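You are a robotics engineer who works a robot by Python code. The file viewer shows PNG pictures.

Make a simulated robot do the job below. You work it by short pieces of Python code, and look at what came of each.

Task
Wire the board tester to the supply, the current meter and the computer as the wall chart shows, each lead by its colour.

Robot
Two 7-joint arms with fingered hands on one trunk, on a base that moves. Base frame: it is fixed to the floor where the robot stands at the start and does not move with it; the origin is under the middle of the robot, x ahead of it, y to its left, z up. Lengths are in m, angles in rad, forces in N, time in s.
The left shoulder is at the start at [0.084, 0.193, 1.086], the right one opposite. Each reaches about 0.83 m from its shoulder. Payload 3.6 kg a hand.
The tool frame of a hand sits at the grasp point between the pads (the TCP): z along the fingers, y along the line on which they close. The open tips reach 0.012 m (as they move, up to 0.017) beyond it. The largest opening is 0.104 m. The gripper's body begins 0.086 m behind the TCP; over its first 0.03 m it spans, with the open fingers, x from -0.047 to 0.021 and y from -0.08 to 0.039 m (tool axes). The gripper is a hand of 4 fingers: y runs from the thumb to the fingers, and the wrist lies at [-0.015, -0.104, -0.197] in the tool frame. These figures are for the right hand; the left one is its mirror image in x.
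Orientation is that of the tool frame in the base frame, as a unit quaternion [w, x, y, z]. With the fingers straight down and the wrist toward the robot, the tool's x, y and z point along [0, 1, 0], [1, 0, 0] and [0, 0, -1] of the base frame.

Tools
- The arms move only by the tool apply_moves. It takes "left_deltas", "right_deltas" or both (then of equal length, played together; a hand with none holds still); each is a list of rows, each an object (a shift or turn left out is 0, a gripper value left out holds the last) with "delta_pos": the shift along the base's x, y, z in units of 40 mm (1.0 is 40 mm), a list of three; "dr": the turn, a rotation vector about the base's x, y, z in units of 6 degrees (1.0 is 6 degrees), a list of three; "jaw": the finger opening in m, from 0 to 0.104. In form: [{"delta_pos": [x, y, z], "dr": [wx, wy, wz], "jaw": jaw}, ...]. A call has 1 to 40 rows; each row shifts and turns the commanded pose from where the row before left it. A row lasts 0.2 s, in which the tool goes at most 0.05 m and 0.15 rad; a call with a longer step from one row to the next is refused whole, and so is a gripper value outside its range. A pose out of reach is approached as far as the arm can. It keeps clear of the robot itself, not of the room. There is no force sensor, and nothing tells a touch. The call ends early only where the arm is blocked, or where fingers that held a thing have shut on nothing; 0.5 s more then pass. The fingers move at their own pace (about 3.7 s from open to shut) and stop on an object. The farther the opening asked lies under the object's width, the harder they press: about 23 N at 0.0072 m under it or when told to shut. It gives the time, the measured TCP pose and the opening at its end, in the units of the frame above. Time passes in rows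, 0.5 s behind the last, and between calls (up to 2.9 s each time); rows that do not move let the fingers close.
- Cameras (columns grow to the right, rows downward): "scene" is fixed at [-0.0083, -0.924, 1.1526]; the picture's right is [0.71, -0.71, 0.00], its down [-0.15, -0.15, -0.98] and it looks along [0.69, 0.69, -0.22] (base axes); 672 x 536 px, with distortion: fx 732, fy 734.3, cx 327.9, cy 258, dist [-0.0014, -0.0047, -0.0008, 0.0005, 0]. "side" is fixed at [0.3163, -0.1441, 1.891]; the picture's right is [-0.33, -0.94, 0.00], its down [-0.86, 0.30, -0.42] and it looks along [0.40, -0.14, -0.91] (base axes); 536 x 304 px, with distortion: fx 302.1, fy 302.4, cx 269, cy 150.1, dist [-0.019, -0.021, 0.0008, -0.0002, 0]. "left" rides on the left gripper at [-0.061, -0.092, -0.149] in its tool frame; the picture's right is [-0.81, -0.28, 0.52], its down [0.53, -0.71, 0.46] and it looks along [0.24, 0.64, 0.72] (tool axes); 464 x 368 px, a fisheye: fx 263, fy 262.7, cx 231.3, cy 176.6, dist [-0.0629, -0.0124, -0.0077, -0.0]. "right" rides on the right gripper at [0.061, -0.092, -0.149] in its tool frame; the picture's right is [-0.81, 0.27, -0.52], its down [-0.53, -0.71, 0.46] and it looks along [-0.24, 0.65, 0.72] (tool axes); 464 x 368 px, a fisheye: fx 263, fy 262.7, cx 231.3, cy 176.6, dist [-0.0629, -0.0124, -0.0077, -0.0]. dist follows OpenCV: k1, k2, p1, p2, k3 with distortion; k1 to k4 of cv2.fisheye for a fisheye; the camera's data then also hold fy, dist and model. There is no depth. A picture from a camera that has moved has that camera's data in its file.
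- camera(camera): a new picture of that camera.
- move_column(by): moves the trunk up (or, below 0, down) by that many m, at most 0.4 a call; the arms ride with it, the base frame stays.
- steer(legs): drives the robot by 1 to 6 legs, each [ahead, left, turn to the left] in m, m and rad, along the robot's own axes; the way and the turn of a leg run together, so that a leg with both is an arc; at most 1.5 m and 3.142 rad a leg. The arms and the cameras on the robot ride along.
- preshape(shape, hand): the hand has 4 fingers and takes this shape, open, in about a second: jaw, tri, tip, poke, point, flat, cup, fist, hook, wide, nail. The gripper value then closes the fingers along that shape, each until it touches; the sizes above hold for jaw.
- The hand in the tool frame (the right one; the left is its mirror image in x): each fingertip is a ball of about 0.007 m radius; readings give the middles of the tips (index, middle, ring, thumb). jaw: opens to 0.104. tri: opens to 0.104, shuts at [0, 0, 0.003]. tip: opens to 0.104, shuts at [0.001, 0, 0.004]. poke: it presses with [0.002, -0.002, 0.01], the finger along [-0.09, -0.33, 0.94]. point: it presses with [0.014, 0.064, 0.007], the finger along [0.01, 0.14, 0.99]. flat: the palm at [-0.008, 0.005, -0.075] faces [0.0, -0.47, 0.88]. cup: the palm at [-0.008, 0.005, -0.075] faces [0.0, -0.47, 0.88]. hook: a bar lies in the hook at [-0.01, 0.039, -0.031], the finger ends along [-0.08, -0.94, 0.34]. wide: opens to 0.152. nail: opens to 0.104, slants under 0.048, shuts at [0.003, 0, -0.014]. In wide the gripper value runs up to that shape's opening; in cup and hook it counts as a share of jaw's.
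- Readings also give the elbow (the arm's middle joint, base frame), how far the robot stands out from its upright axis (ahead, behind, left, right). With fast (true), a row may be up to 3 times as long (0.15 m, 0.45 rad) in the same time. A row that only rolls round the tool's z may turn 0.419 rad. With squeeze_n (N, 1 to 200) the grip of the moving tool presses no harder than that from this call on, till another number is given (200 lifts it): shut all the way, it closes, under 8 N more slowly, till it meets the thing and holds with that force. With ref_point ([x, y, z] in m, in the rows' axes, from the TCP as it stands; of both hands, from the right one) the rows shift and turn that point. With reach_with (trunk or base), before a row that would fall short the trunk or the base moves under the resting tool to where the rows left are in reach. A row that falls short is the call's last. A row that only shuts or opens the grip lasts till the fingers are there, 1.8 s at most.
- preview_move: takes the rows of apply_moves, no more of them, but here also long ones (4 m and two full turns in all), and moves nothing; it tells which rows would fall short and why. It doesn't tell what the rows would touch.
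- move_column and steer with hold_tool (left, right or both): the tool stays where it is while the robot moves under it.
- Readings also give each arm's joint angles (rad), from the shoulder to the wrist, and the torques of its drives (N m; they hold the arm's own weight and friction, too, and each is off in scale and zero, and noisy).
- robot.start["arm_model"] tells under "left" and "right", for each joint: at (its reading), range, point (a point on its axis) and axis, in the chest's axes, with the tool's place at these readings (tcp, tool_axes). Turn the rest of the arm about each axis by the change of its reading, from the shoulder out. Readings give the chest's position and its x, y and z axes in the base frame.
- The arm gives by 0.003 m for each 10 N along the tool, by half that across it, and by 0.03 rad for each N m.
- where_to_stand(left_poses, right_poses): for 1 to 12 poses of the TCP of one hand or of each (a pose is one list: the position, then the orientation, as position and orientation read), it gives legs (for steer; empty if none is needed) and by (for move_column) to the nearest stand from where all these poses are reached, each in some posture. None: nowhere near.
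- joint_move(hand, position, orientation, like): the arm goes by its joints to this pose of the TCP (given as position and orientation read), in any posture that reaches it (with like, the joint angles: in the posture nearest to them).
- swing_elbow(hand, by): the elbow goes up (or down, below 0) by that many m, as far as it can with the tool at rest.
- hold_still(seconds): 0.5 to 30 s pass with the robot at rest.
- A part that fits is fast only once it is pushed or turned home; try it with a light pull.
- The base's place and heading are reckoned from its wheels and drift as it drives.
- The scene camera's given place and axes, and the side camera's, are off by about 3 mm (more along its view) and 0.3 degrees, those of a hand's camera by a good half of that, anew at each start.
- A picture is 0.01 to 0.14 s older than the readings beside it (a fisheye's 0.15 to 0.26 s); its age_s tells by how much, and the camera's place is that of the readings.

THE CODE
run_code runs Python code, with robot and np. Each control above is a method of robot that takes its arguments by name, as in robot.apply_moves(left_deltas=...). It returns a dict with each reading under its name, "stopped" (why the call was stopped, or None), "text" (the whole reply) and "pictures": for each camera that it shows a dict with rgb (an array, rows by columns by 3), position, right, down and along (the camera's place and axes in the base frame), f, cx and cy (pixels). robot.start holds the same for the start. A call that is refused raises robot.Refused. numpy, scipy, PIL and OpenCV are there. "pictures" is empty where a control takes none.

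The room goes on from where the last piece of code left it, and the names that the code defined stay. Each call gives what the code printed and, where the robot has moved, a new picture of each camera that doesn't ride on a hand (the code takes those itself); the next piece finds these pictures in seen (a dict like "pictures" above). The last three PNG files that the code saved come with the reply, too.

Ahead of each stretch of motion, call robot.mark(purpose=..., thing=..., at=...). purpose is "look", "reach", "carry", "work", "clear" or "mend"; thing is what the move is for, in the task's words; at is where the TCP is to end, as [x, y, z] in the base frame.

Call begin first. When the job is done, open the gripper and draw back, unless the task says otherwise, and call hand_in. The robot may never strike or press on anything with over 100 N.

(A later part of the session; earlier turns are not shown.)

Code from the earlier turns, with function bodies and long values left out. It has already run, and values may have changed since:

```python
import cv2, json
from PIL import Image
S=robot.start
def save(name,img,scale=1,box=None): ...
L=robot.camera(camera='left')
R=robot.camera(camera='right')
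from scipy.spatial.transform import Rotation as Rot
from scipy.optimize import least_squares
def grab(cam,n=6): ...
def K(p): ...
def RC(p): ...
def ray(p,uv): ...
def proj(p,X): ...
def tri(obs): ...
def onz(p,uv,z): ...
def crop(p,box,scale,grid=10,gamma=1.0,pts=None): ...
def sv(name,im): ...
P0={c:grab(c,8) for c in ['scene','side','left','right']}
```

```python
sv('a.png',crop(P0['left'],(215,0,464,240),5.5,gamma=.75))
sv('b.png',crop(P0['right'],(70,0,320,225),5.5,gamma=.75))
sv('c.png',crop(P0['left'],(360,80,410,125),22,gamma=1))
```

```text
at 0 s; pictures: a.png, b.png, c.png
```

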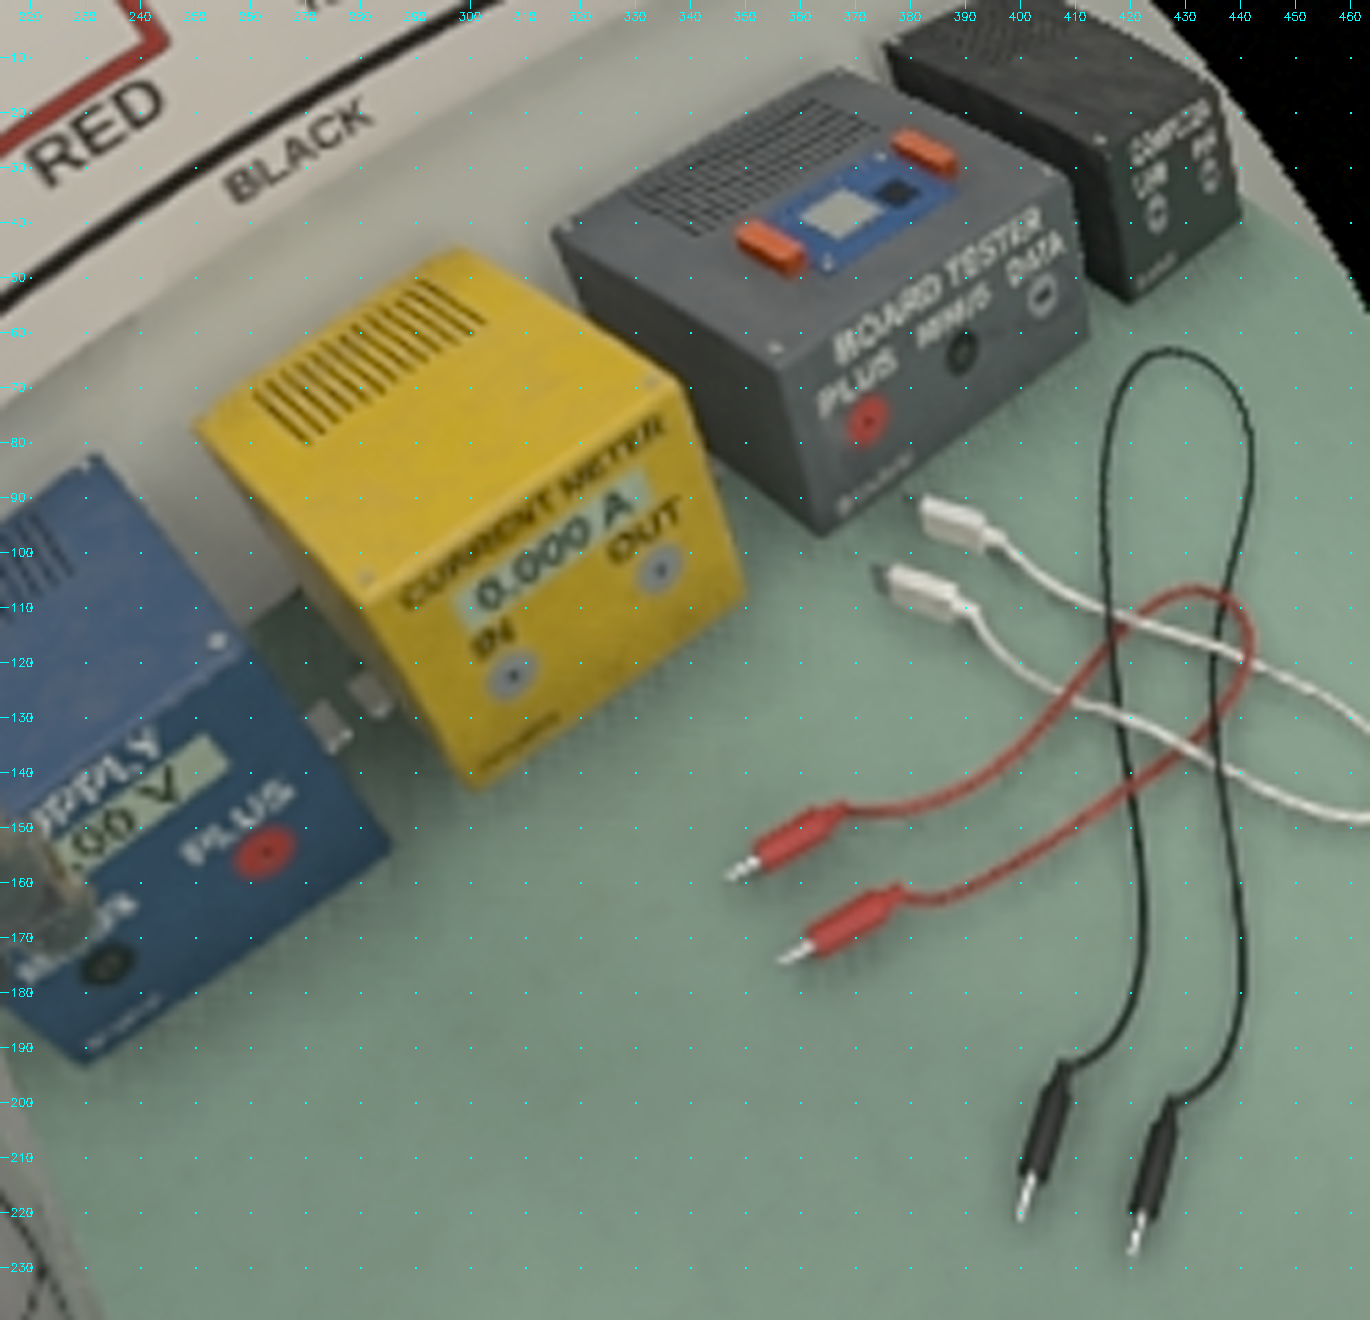

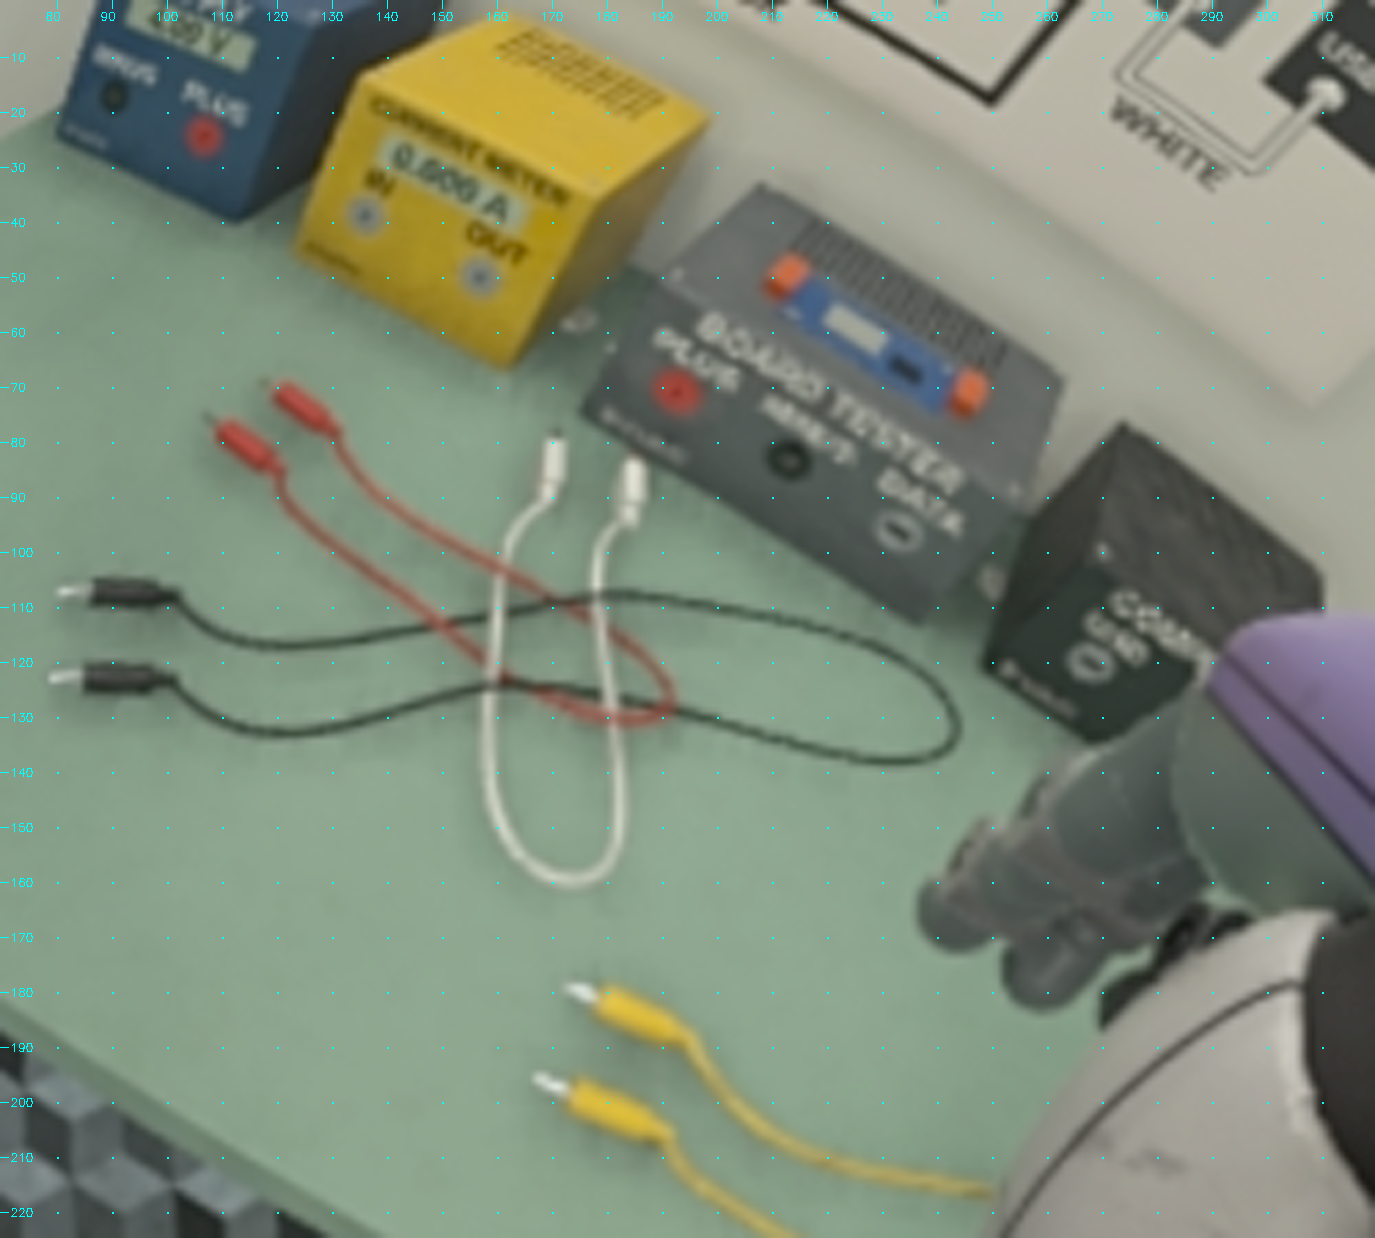

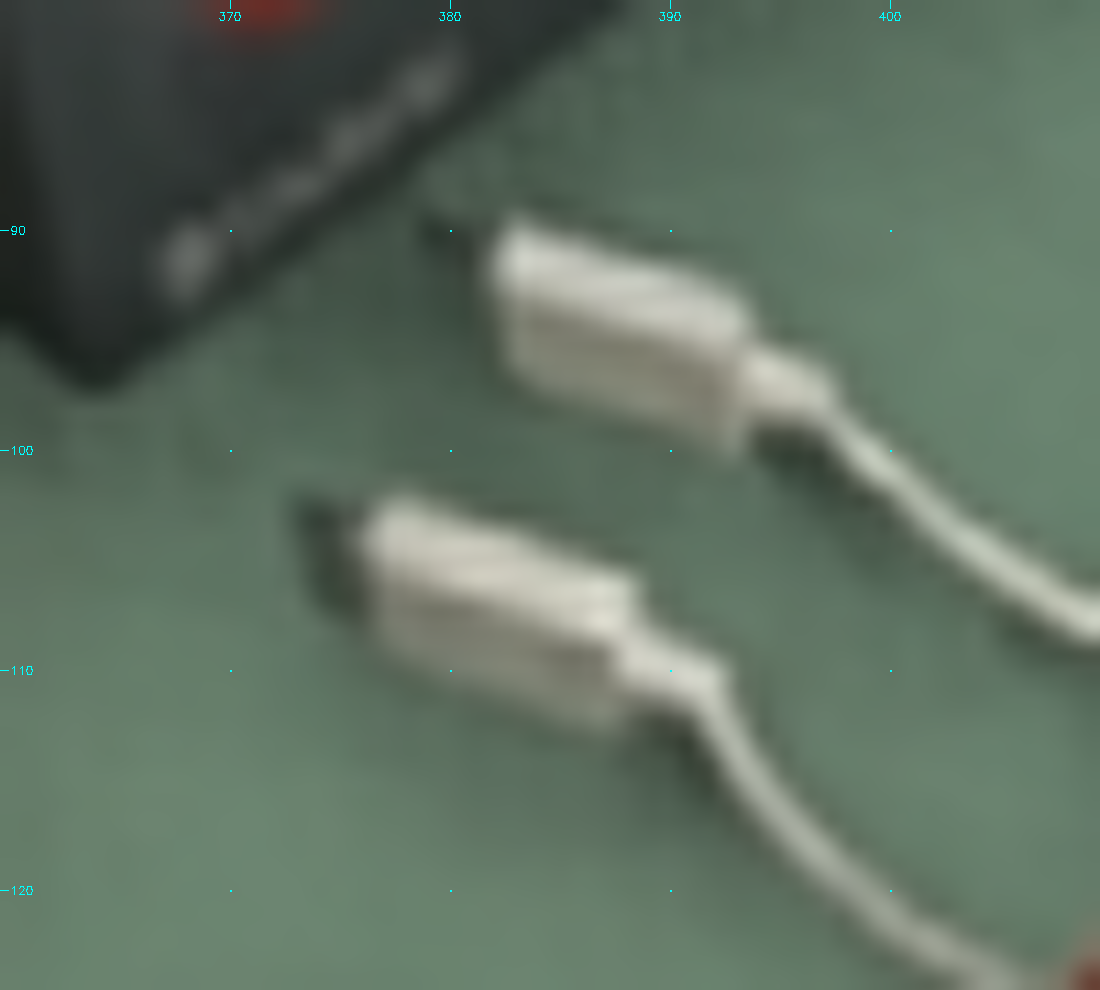

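```python
def px(box,s,X,Y): return np.array([box[0]+(X+.5)/s-.5,box[1]+(Y+.5)/s-.5])
sa=lambda X,Y:px((220,205),7,X,Y); sb=lambda X,Y:px((380,250),5.5,X,Y); sc_=lambda X,Y:px((185,315),7,X,Y)
la=lambda X,Y:px((215,0),5.5,X,Y); ra=lambda X,Y:px((70,0),5.5,X,Y); da=lambda X,Y:px((135,75),5,X,Y)
F={
's_minus':dict(scene=sa(166,465),left=la(107,964),right=ra(114,96)),
's_plus':dict(scene=sa(355,511),left=la(265,852),right=ra(204,137),side=da(271,499)),
'm_in':dict(scene=sa(684,590),left=la(513,675),right=ra(366,216)),
'm_out':dict(scene=sa(914,645),left=la(660,569),right=ra(480,277)),
't_plus':dict(scene=sa(1330,744),left=la(867,420),right=ra(677,392),side=da(641,366)),
't_minus':dict(scene=sb(365,385),left=la(961,353),right=ra(790,460)),
't_data':dict(scene=sb(581,438),left=la(1042,298),right=ra(898,532)),
'c_usb':dict(scene=sb(1025,544),left=la(1158,214),right=ra(1091,662)),
'c_aux':dict(scene=sb(1339,619),left=la(1210,176)),
'scr_s_fr':dict(scene=sa(466,177),left=la(219,640),side=da(282,430)),
'scr_m_fr':dict(scene=sa(1037,345),left=la(653,381),right=ra(594,181)),
'scr_t_fl':dict(scene=sb(97,125),left=la(775,347),right=ra(677,274),side=da(598,342)),
'scr_t_fr':dict(scene=sb(722,250),left=la(1047,172),right=ra(1015,490),side=da(825,258)),
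'scr_c_fl':dict(scene=sb(923,289),left=la(1099,139),right=ra(1104,551),side=da(885,236)),
'scr_c_fr':dict(scene=sb(1531,411),side=da(1043,181)),
'chip':dict(scene=sb(446,140),left=la(840,214),right=ra(856,329),side=da(680,258)),
'b_s_r':dict(scene=sa(478,712),left=la(392,850),right=ra(236,224),side=da(329,497)),
'b_m_r':dict(scene=sa(1040,862),left=la(747,600),right=ra(506,372)),
'b_m_l':dict(scene=sa(586,742),left=la(474,793),right=ra(295,257),side=da(383,480)),
'b_t_l':dict(scene=sb(58,463),left=la(822,538),right=ra(580,411)),
'b_t_r':dict(scene=sb(712,641),left=la(1090,336),right=ra(920,627)),
'b_c_l':dict(scene=sb(859,681),left=la(1129,304),right=ra(981,665),side=da(869,301)),
'k1_tip':dict(scene=sc_(135,292),left=la(1020,1220),right=ra(57,592),side=da(569,764)),
'k2_tip':dict(scene=sc_(68,370),left=la(1132,1255),right=ra(50,679),side=da(616,795)),
'r1_tip':dict(scene=sc_(686,96),left=la(726,879),right=ra(261,382),side=da(492,568)),
'r2_tip':dict(scene=sc_(538,134),left=la(778,963),right=ra(204,415),side=da(499,618)),
'k1_end':dict(scene=sc_(394,306),left=la(1066,1062),right=ra(179,597)),
'k2_end':dict(scene=sc_(336,386),left=la(1173,1098),right=ra(177,681)),
'r1_end':dict(scene=sc_(832,153),left=la(845,809),right=ra(337,430)),
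'r2_end':dict(scene=sc_(682,193),left=la(902,892),right=ra(283,468)),
}
for k,o in F.items():
    X,r=tri([(P0[c],uv) for c,uv in o.items()]); print(k,X,list(o),np.round(r,1))
sv('a.png',crop(P0['scene'],(290,400,380,460),14))
sv('b.png',crop(P0['right'],(160,170,210,220),20))
```

```text
s_minus [0.7802 0.0763 0.8459] ['scene', 'left', 'right'] [-0.3  0.3 -0.1 -1.5 -1.5  0.3]
s_plus [0.7818 0.0057 0.8462] ['scene', 'left', 'right', 'side'] [-0.7  0.3  0.2 -1.2 -1.8  0.3  0.3 -1.9]
m_in [ 0.7883 -0.1046  0.846 ] ['scene', 'left', 'right'] [-0.1  0.2 -0.1 -1.4 -1.5  0.4]
m_out [ 0.7916 -0.1746  0.8463] ['scene', 'left', 'right'] [ 0.   0.1 -0.  -1.2 -1.4  0.5]
t_plus [ 0.7957 -0.2877  0.8466] ['scene', 'left', 'right', 'side'] [-0.5  0.1  0.3 -0.7 -1.3  0.5  0.5 -2.2]
t_minus [ 0.8001 -0.3501  0.8465] ['scene', 'left', 'right'] [ 0.1 -0.1  0.1 -1.  -1.2  0.6]
t_data [ 0.803  -0.4119  0.8459] ['scene', 'left', 'right'] [-0.   0.1 -0.  -1.2 -0.9  0.6]
c_usb [ 0.8082 -0.5253  0.8463] ['scene', 'left', 'right'] [ 0.  -0.2 -0.2 -0.7 -0.7  0.9]
c_aux [ 0.8112 -0.5956  0.846 ] ['scene', 'left'] [-0.1  0.1  0.1 -0.4]
scr_s_fr [ 0.7908 -0.025   0.9311] ['scene', 'left', 'side'] [-1.3  0.7  0.  -0.7  0.3 -1.8]
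scr_m_fr [ 0.8006 -0.2016  0.9169] ['scene', 'left', 'right'] [-0.1  0.2 -0.2 -1.4 -1.2  0.9]
scr_t_fl [ 0.8023 -0.2574  0.8973] ['scene', 'left', 'right', 'side'] [-0.7  0.3  0.4 -0.8 -1.2  0.5  0.4 -2.5]
scr_t_fr [ 0.8113 -0.4419  0.8973] ['scene', 'left', 'right', 'side'] [-0.6  0.2  0.2 -0.7 -0.8  0.6  0.8 -2.1]
scr_c_fl [ 0.8142 -0.4924  0.8975] ['scene', 'left', 'right', 'side'] [-0.6  0.1  0.1 -0.6 -0.9  0.8  0.9 -2.1]
scr_c_fr [ 0.8178 -0.6277  0.8978] ['scene', 'side'] [-0.5  0.3  1.2 -1.9]
chip [ 0.8477 -0.3377  0.8994] ['scene', 'left', 'right', 'side'] [-0.6  0.3  0.4 -0.8 -1.1  0.5  0.6 -2.4]
b_s_r [ 0.7879 -0.0314  0.8018] ['scene', 'left', 'right', 'side'] [-0.8  0.2 -0.2 -1.3 -1.6  0.8  0.6 -1.8]
b_m_r [ 0.7956 -0.2082  0.8025] ['scene', 'left', 'right'] [-0.4  0.4 -0.3 -2.  -1.3  0.8]
b_m_l [ 0.7876 -0.0713  0.8027] ['scene', 'left', 'right', 'side'] [-0.3  0.3  0.6 -1.4 -2.3  0.2 -0.2 -1.6]
b_t_l [ 0.7977 -0.2515  0.8034] ['scene', 'left', 'right'] [ 0.1 -0.2 -0.2 -1.1 -1.3  1.2]
b_t_r [ 0.8066 -0.4492  0.8033] ['scene', 'left', 'right'] [ 0.3 -0.3  0.2 -0.8 -1.5  0.7]
b_c_l [ 0.8081 -0.4868  0.8034] ['scene', 'left', 'right', 'side'] [-0.1 -0.4  0.  -0.1 -1.3  1.4  0.4 -1.7]
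k1_tip [ 0.5348 -0.1432  0.8076] ['scene', 'left', 'right', 'side'] [-1.   0.2 -0.1 -1.8 -2.   0.9  0.1 -2.2]
k2_tip [ 0.5023 -0.1684  0.8075] ['scene', 'left', 'right', 'side'] [-0.6  0.1 -0.1 -1.5 -2.   0.7  0.3 -2. ]
r1_tip [ 0.6915 -0.1278  0.8071] ['scene', 'left', 'right', 'side'] [-0.4  0.3  0.9 -1.4 -1.8  0.3 -1.1 -1.6]
r2_tip [ 0.6534 -0.124   0.8072] ['scene', 'left', 'right', 'side'] [-0.3 -0.   0.5 -1.  -2.   0.8 -0.6 -2. ]
k1_end [ 0.5666 -0.1845  0.8074] ['scene', 'left', 'right'] [-0.3  0.1 -0.3 -1.5 -1.2  0.7]
k2_end [ 0.5339 -0.2089  0.8071] ['scene', 'left', 'right'] [-0.2 -0.1 -0.4 -1.6 -1.4  0.9]
r1_end [ 0.6892 -0.1767  0.8071] ['scene', 'left', 'right'] [-0.2 -0.1 -0.4 -1.6 -1.3  1.2]
r2_end [ 0.6504 -0.1736  0.8073] ['scene', 'left', 'right'] [-0.1 -0.2 -0.4 -1.7 -1.7  1.5]
at 0 s; pictures: a.png, b.png
```

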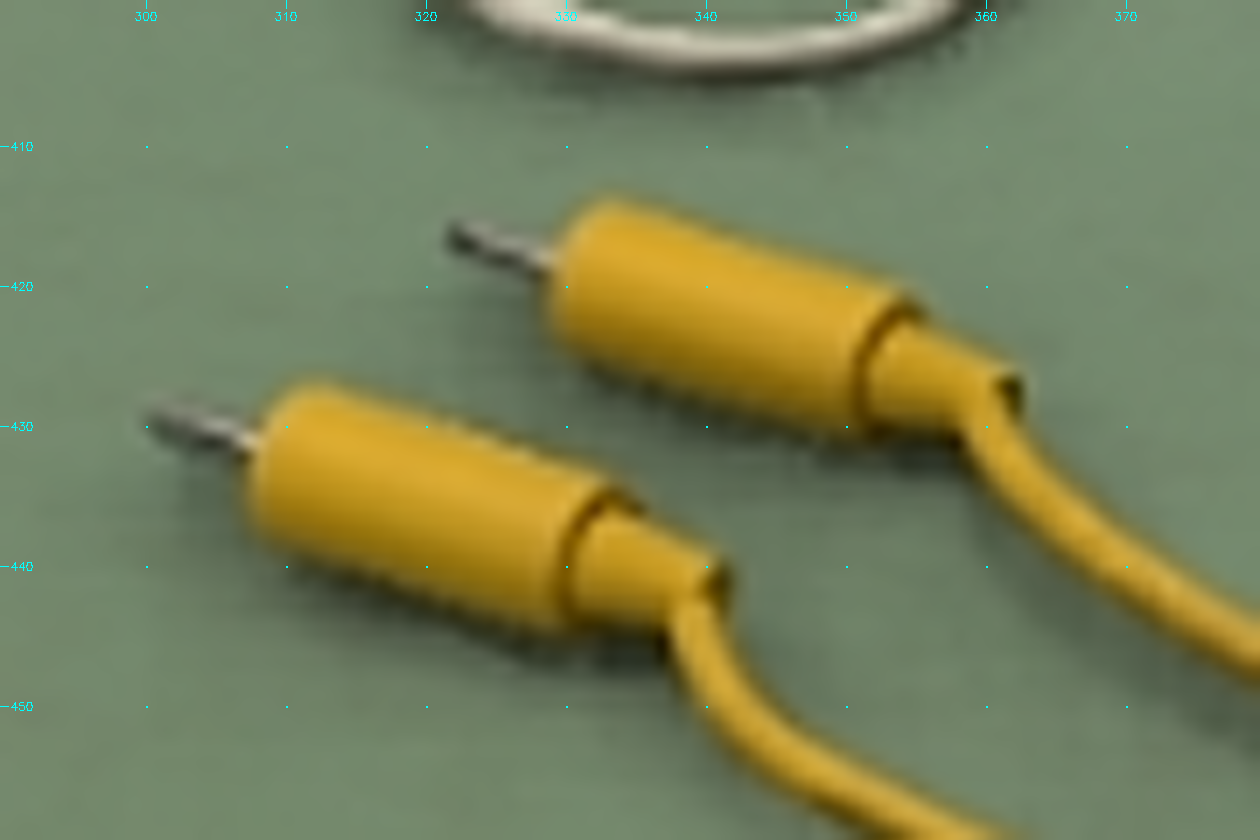

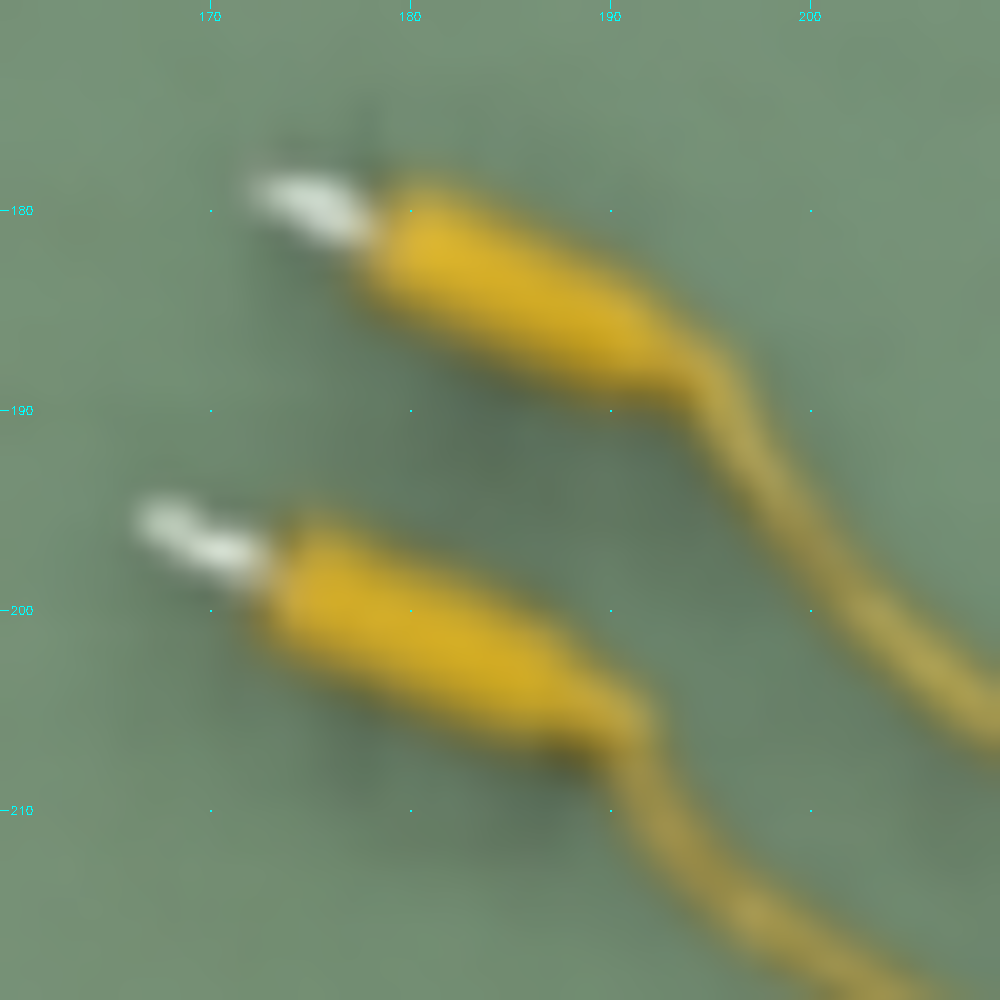

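```python
import time, shutil, os
print(shutil.which('gcc'), shutil.which('cc'), os.cpu_count())
ya=lambda X,Y:px((290,400),14,X,Y); yb=lambda X,Y:px((160,170),20,X,Y)
F['y1_tip']=dict(scene=ya(447,234),right=yb(248,183),side=da(899,673))
F['y2_tip']=dict(scene=ya(143,414),right=yb(135,513),side=da(927,720))
F['y1_end']=dict(scene=ya(1000,398),right=yb(722,372))
F['y2_end']=dict(scene=ya(708,587),right=yb(645,722))
def adj(p,d):
    q=dict(p); M=Rot.from_rotvec(d[3:]).as_matrix()@RC(p)
    q['position']=np.array(p['position'])+d[:3]; q['right'],q['down'],q['along']=M.T; return q
names=list(F); cams=['scene','side','left','right']
X0=np.array([tri([(P0[c],uv) for c,uv in F[k].items()])[0] for k in names])
sig={'scene':(.003,.005),'side':(.003,.005),'left':(.002,.004),'right':(.002,.004)}
socks=names[:9]
def res(v):
    D=v[:24].reshape(4,6);X=v[24:].reshape(-1,3);r=[]
    for i,c in enumerate(cams):
        p=adj(P0[c],D[i]); idx=[j for j,k in enumerate(names) if c in F[k]]
        w=np.array([1/.2 if (names[j] in socks or names[j][:3] in('scr','chi')) else 1/.5 for j in idx])
        r.append(((proj(p,X[idx])-np.array([F[names[j]][c] for j in idx]))*w[:,None]).ravel())
        r.append(D[i,:3]/sig[c][0]);r.append(D[i,3:]/sig[c][1])
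    r.append((X[:9,2]-X[:9,2].mean())/.0001)
    ii=[j for j,k in enumerate(names) if k.endswith('_tip') or k.endswith('_end')]
    r.append((X[ii,2]-X[ii,2].mean())/.0004)
    return np.concatenate(r)
so=least_squares(res,np.r_[np.zeros(24),X0.ravel()],x_scale=.001)
D0=so.x[:24].reshape(4,6);W=dict(zip(names,so.x[24:].reshape(-1,3)))
print(D0,np.sqrt(np.mean(so.fun**2)))
for k in W: print(k,W[k])
C0={c:adj(P0[c],D0[i]) for i,c in enumerate(cams)}
def ortho(p,xr,yr,z,res=.0004):
    xs=np.arange(xr[1],xr[0],-res);ys=np.arange(yr[1],yr[0],-res)
    G=np.stack(list(np.meshgrid(xs,ys,indexing='ij'))+[np.full((len(xs),len(ys)),z)],-1)
    uv=proj(p,G.reshape(-1,3)).reshape(len(xs),len(ys),2).astype(np.float32)
    im=cv2.remap(p['rgb'],uv[...,0],uv[...,1],cv2.INTER_CUBIC).copy()
    for x in np.arange(np.ceil(xr[0]/.05)*.05,xr[1],.05):
        for y in np.arange(np.ceil(yr[0]/.05)*.05,yr[1],.05):
            cv2.drawMarker(im,(int(round((yr[1]-y)/res)),int(round((xr[1]-x)/res))),(0,255,255),0,5,1)
            cv2.putText(im,'%.2f'%y,(int((yr[1]-y)/res)-18,12),0,.4,(0,255,255),1)
        cv2.putText(im,'%.2f'%x,(0,int((xr[1]-x)/res)+4),0,.4,(0,255,255),1)
    return im
sv('a.png',ortho(C0['scene'],(.48,.82),(-.55,-.1),.805,.0003))
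sv('b.png',ortho(C0['left'],(.48,.82),(-.55,-.1),.805,.0003))
sv('c.png',ortho(C0['right'],(.48,.82),(-.55,-.1),.805,.0003))
```

```text
None None 2
[[ 0.0016  0.0021 -0.0014 -0.0008 -0.0008  0.0016]
 [ 0.0007 -0.0008  0.002  -0.0016 -0.0046 -0.0006]
 [ 0.0018 -0.0008 -0.0003  0.0003 -0.0003 -0.0013]
 [-0.0028  0.0002 -0.      0.0021  0.0033  0.0033]] 0.5761631424010579
s_minus [0.7785 0.0761 0.846 ]
s_plus [0.7816 0.006  0.846 ]
m_in [ 0.7867 -0.1039  0.846 ]
m_out [ 0.7902 -0.1735  0.846 ]
t_plus [ 0.7957 -0.2864  0.846 ]
t_minus [ 0.7991 -0.3483  0.846 ]
t_data [ 0.8015 -0.4102  0.8459]
c_usb [ 0.8071 -0.5232  0.846 ]
c_aux [ 0.8106 -0.5932  0.846 ]
scr_s_fr [ 0.791  -0.0253  0.9313]
scr_m_fr [ 0.799  -0.2005  0.9167]
scr_t_fl [ 0.8021 -0.2562  0.897 ]
scr_t_fr [ 0.8113 -0.4401  0.8968]
scr_c_fl [ 0.8141 -0.4905  0.8971]
scr_c_fr [ 0.8194 -0.6249  0.8974]
chip [ 0.8474 -0.3361  0.899 ]
b_s_r [ 0.7877 -0.0309  0.8014]
b_m_r [ 0.7941 -0.2071  0.8024]
b_m_l [ 0.7873 -0.0707  0.8024]
b_t_l [ 0.7963 -0.2502  0.8033]
b_t_r [ 0.8055 -0.4473  0.8031]
b_c_l [ 0.808  -0.485   0.8031]
k1_tip [ 0.5347 -0.143   0.8069]
k2_tip [ 0.5021 -0.1682  0.8068]
r1_tip [ 0.6913 -0.1272  0.8068]
r2_tip [ 0.6532 -0.1235  0.8068]
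k1_end [ 0.5659 -0.1839  0.8069]
k2_end [ 0.533  -0.2085  0.8068]
r1_end [ 0.6882 -0.1759  0.8068]
r2_end [ 0.6495 -0.1728  0.8069]
y1_tip [ 0.5161 -0.389   0.8069]
y2_tip [ 0.4781 -0.395   0.8068]
y1_end [ 0.5263 -0.4385  0.8068]
y2_end [ 0.4874 -0.4455  0.807 ]
at 0 s; pictures: a.png, b.png, c.png
```

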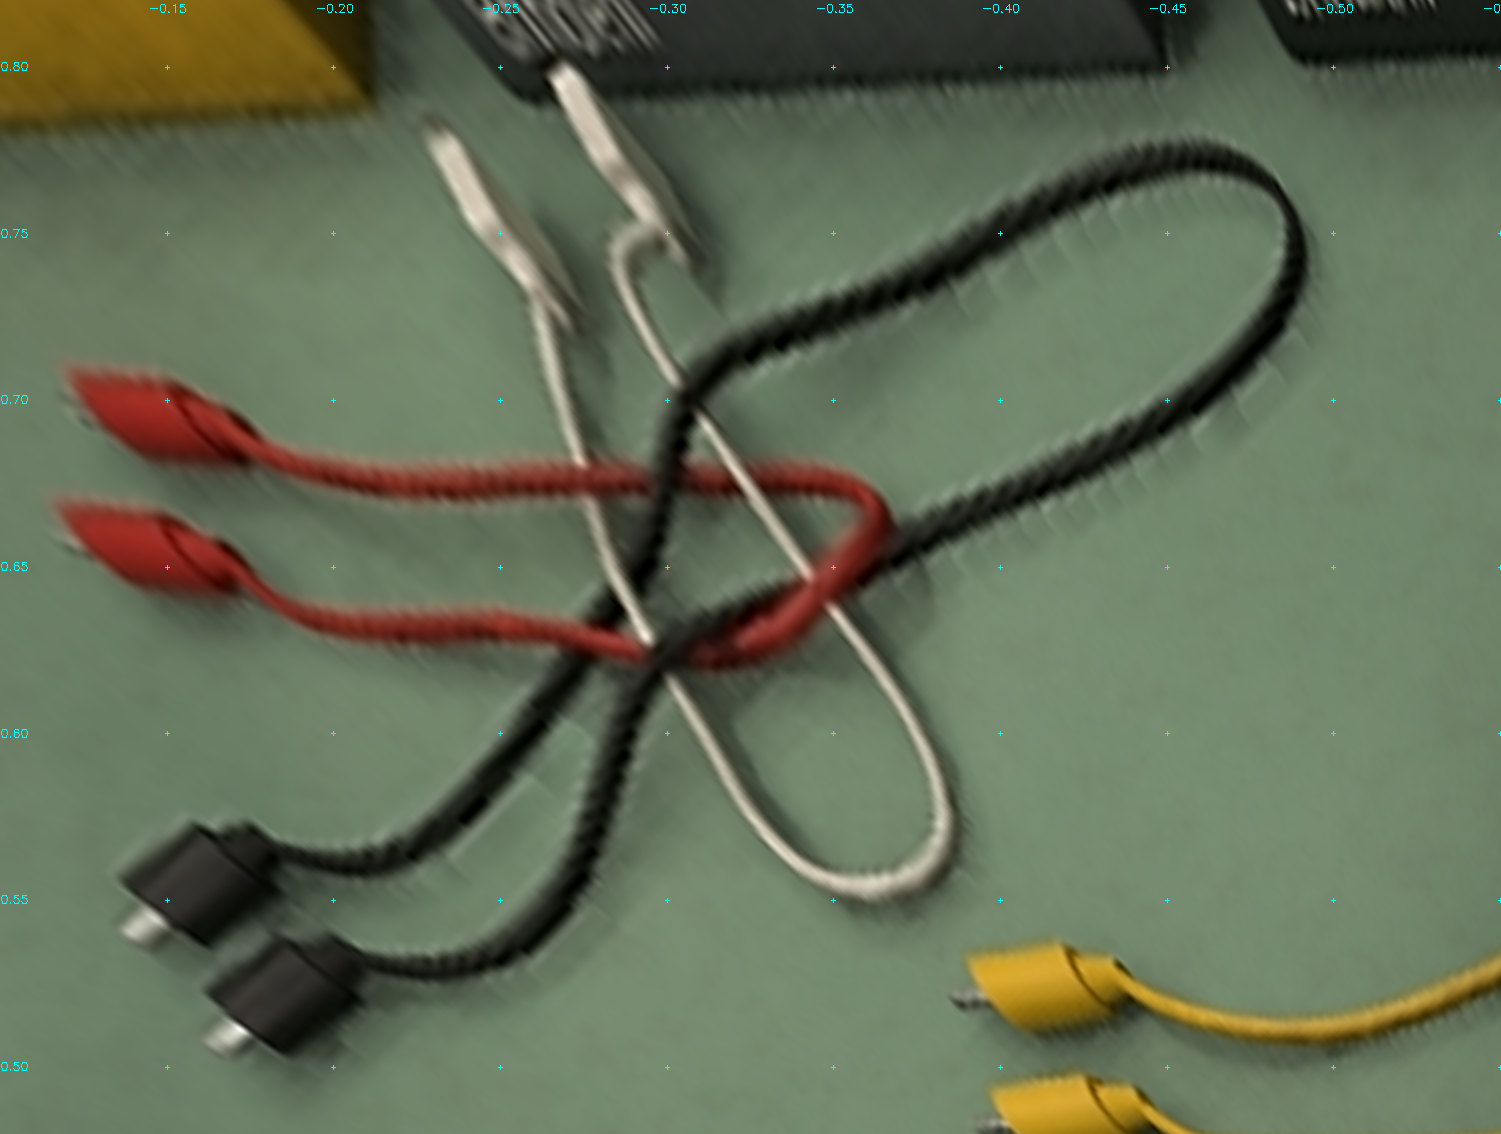

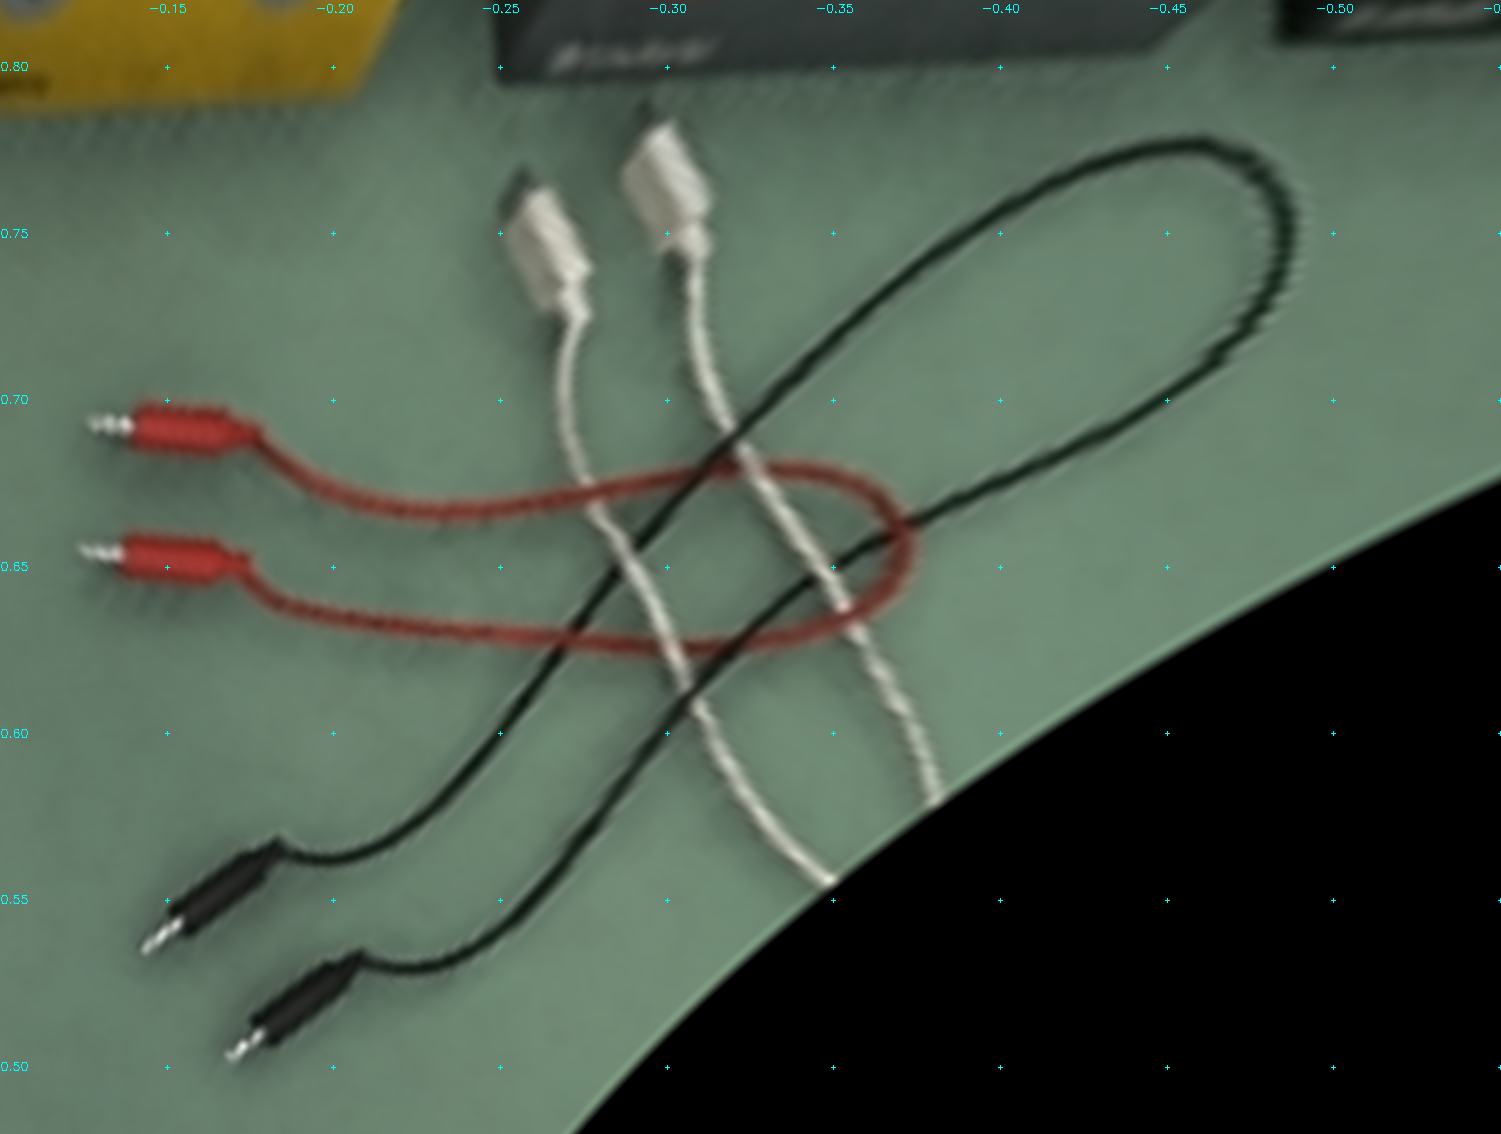

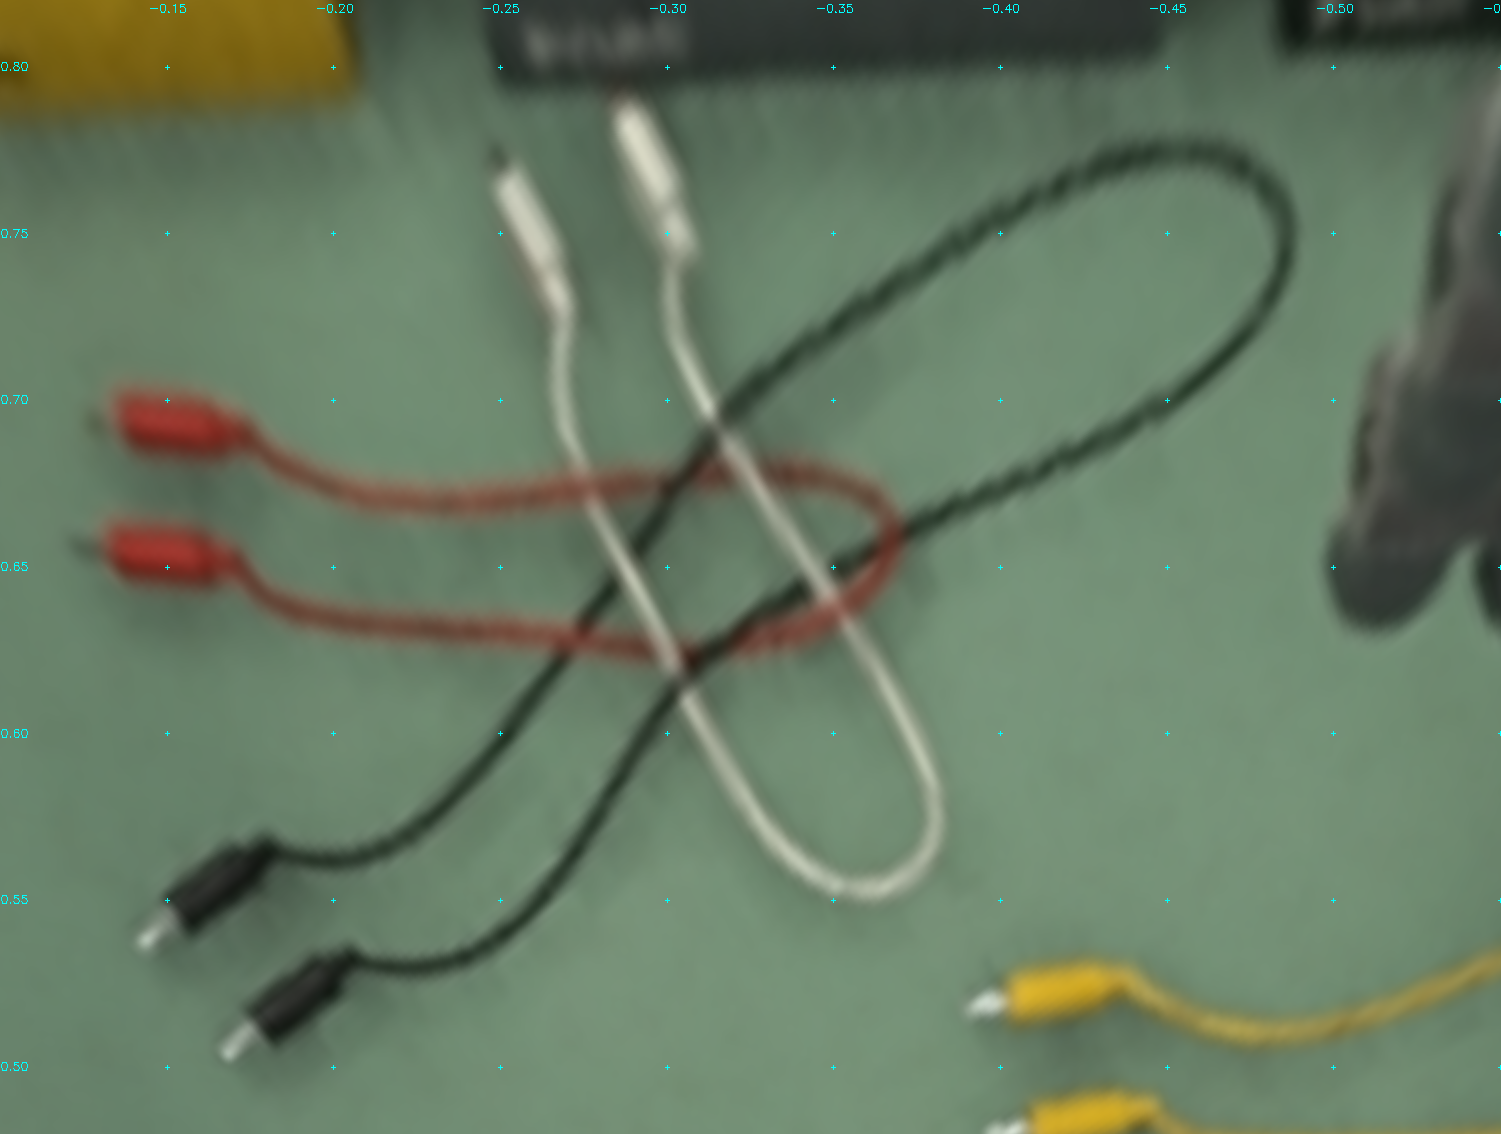

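```python
from scipy.interpolate import splprep, splev, CubicSpline
def o2w(pts): 
    pts=np.array(pts,float); return np.c_[.82-pts[:,1]*.0003,-.1-pts[:,0]*.0003,np.full(len(pts),.805)]
tr={'red':dict(left=[(255,437),(290,467),(340,496),(400,510),(460,512),(530,503),(590,493),(660,478),(720,468),(780,467),(840,477),(885,505),(906,545),(893,585),(850,616),(790,637),(730,646),(670,647),(570,638),(480,632),(400,625),(330,616),(280,602),(245,566)],
 scene=[(255,440),(290,462),(340,477),(400,486),(460,486),(530,482),(590,478),(660,478),(720,482),(780,480),(830,480),(865,497),(880,525),(860,560),(820,595),(780,632),(730,654),(670,654),(570,636),(500,627),(400,630),(330,622),(280,600),(240,572)]),
'white':dict(left=[(580,318),(568,355),(565,410),(576,465),(595,510),(630,555),(660,615),(685,675),(712,738),(750,805),(790,850),(830,880),(870,890),(910,878),(935,845),(935,795),(910,730),(880,675),(845,610),(810,550),(770,495),(735,435),(705,370),(695,310),(697,252)],
 scene=[(541,305),(546,350),(562,410),(580,470),(598,535),(625,595),(655,650),(690,712),(730,785),(770,842),(820,877),(870,887),(920,872),(948,825),(935,765),(900,700),(860,645),(815,585),(775,525),(740,470),(695,410),(655,350),(625,285),(622,250),(650,235)]),
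'black':dict(left=[(280,851),(330,861),(390,845),(450,795),(510,720),(570,640),(630,555),(690,490),(740,435),(820,355),(910,275),(1000,212),(1100,163),(1190,144),(1255,165),(1288,225),(1270,295),(1215,360),(1120,425),(1010,480),(905,528),(825,575),(745,640),(690,697),(620,790),(560,875),(500,935),(430,968),(365,960)],
 scene=[(275,855),(340,863),(410,848),(470,790),(530,720),(590,645),(640,575),(665,490),(685,405),(740,350),(830,315),(920,278),(1000,230),(1100,180),(1190,158),(1260,180),(1295,245),(1275,315),(1215,385),(1120,445),(1010,495),(905,545),(825,588),(745,612),(670,650),(620,730),(590,830),(560,905),(500,955),(430,968),(365,960)])}
def dense(P,n=600):
    s=np.r_[0,np.cumsum(np.linalg.norm(np.diff(P,axis=0),axis=1))]; return CubicSpline(s,P)(np.linspace(0,s[-1],n))
from scipy.spatial import cKDTree
def dcurve(q,C):
    t=cKDTree(C);d,i=t.query(q);i=np.clip(i,1,len(C)-2);T=C[i+1]-C[i-1];T/=np.linalg.norm(T,axis=1)[:,None]
    e=q-C[i];return e[:,0]*T[:,1]-e[:,1]*T[:,0]
CAB={}
for k,t in tr.items():
    Pl=dense(o2w(t['left']),40 if k!='black' else 60); ol=C0['left']['position']
    Cs=proj(C0['scene'],dense(o2w(t['scene'])))
    f=lambda z: ol+(Pl-ol)*((z-ol[2])/(.805-ol[2]))[:,None]
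    r=least_squares(lambda z:np.r_[dcurve(proj(C0['scene'],f(z)),Cs),np.diff(z,2)/.003,(z-.805)/.05],np.full(len(Pl),.805),x_scale=.001)
    CAB[k]=f(r.x); print(k,'len',np.linalg.norm(np.diff(CAB[k],axis=0),axis=1).sum()); print(np.round((r.x-.8)*1000,1))
import itertools
for a,b in itertools.combinations(CAB,2):
    A=dense(CAB[a],1500);B=dense(CAB[b],1500);d,i=cKDTree(B[:,:2]).query(A[:,:2])
    for j in range(1,1499):
        if d[j]<.001 and d[j]<=d[max(j-10,0):j+10].min(): print(a,b,A[j,:2],round((A[j,2]-.8)*1e3,1),round((B[i[j],2]-.8)*1e3,1))
sv('a.png',crop(P0['scene'],(300,340,410,395),14,0,gamma=.7))
```

```text
red len 0.4318729109093096
[ 5.9  7.4  9.3 11.1 11.7 11.3 10.6  9.8  9.1  8.4  7.5  6.   4.2  2.6  2.   2.4  3.5  5.4  7.4  8.2  9.1  9.5  8.8  7.3  5.6  4.1  3.3  3.3  3.9
  4.9  5.9  6.3  6.1  5.3  4.2  3.3  3.1  4.1  6.1  9.1]
white len 0.4274287011019089
[ 9.8  8.   6.3  5.   4.6  5.2  6.8  8.7  9.6  9.3  8.5  7.6  6.7  6.3  6.3  6.9  7.8  7.8  6.6  5.6  4.9  4.3  3.7  3.4  3.5  3.7  4.4  5.8  7.4
  8.5  8.7  8.2  7.9  8.6  9.9 11.3 12.7 13.7 13.   9.9]
black len 0.7782887221709003
[ 3.7  4.1  3.9  3.6  3.6  3.6  3.5  3.3  3.1  2.8  2.6  2.9  4.5  7.   9.7 11.5 12.  11.   8.9  6.5  4.7  3.6  3.2  3.   2.9  2.8  2.6  2.5  3.1
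  4.7  5.4  4.3  3.6  3.2  2.9  2.7  2.7  2.7  2.9  3.   3.1  3.2  3.1  3.   3.2  4.3  6.5  8.7  9.9  9.9  9.   7.6  6.1  4.5  3.2  2.7  3.   4.1
  5.2  5.5]
red white [ 0.6708 -0.2764] 7.7 5.3
red white [ 0.6815 -0.3211] 2.1 8.8
red white [ 0.6338 -0.353 ] 9.1 7.2
red white [ 0.6268 -0.2985] 3.4 8.9
red black [ 0.6803 -0.3129] 2.7 10.5
red black [ 0.6601 -0.368 ] 8.1 3.0
red black [ 0.6268 -0.3215] 4.0 8.5
red black [ 0.6283 -0.2718] 5.5 2.9
white black [ 0.6507 -0.2874] 8.9 2.8
white black [ 0.6114 -0.3061] 7.4 10.1
white black [ 0.6457 -0.3451] 8.6 4.0
white black [ 0.6861 -0.318 ] 9.5 11.6
at 0 s; pictures: a.png
```

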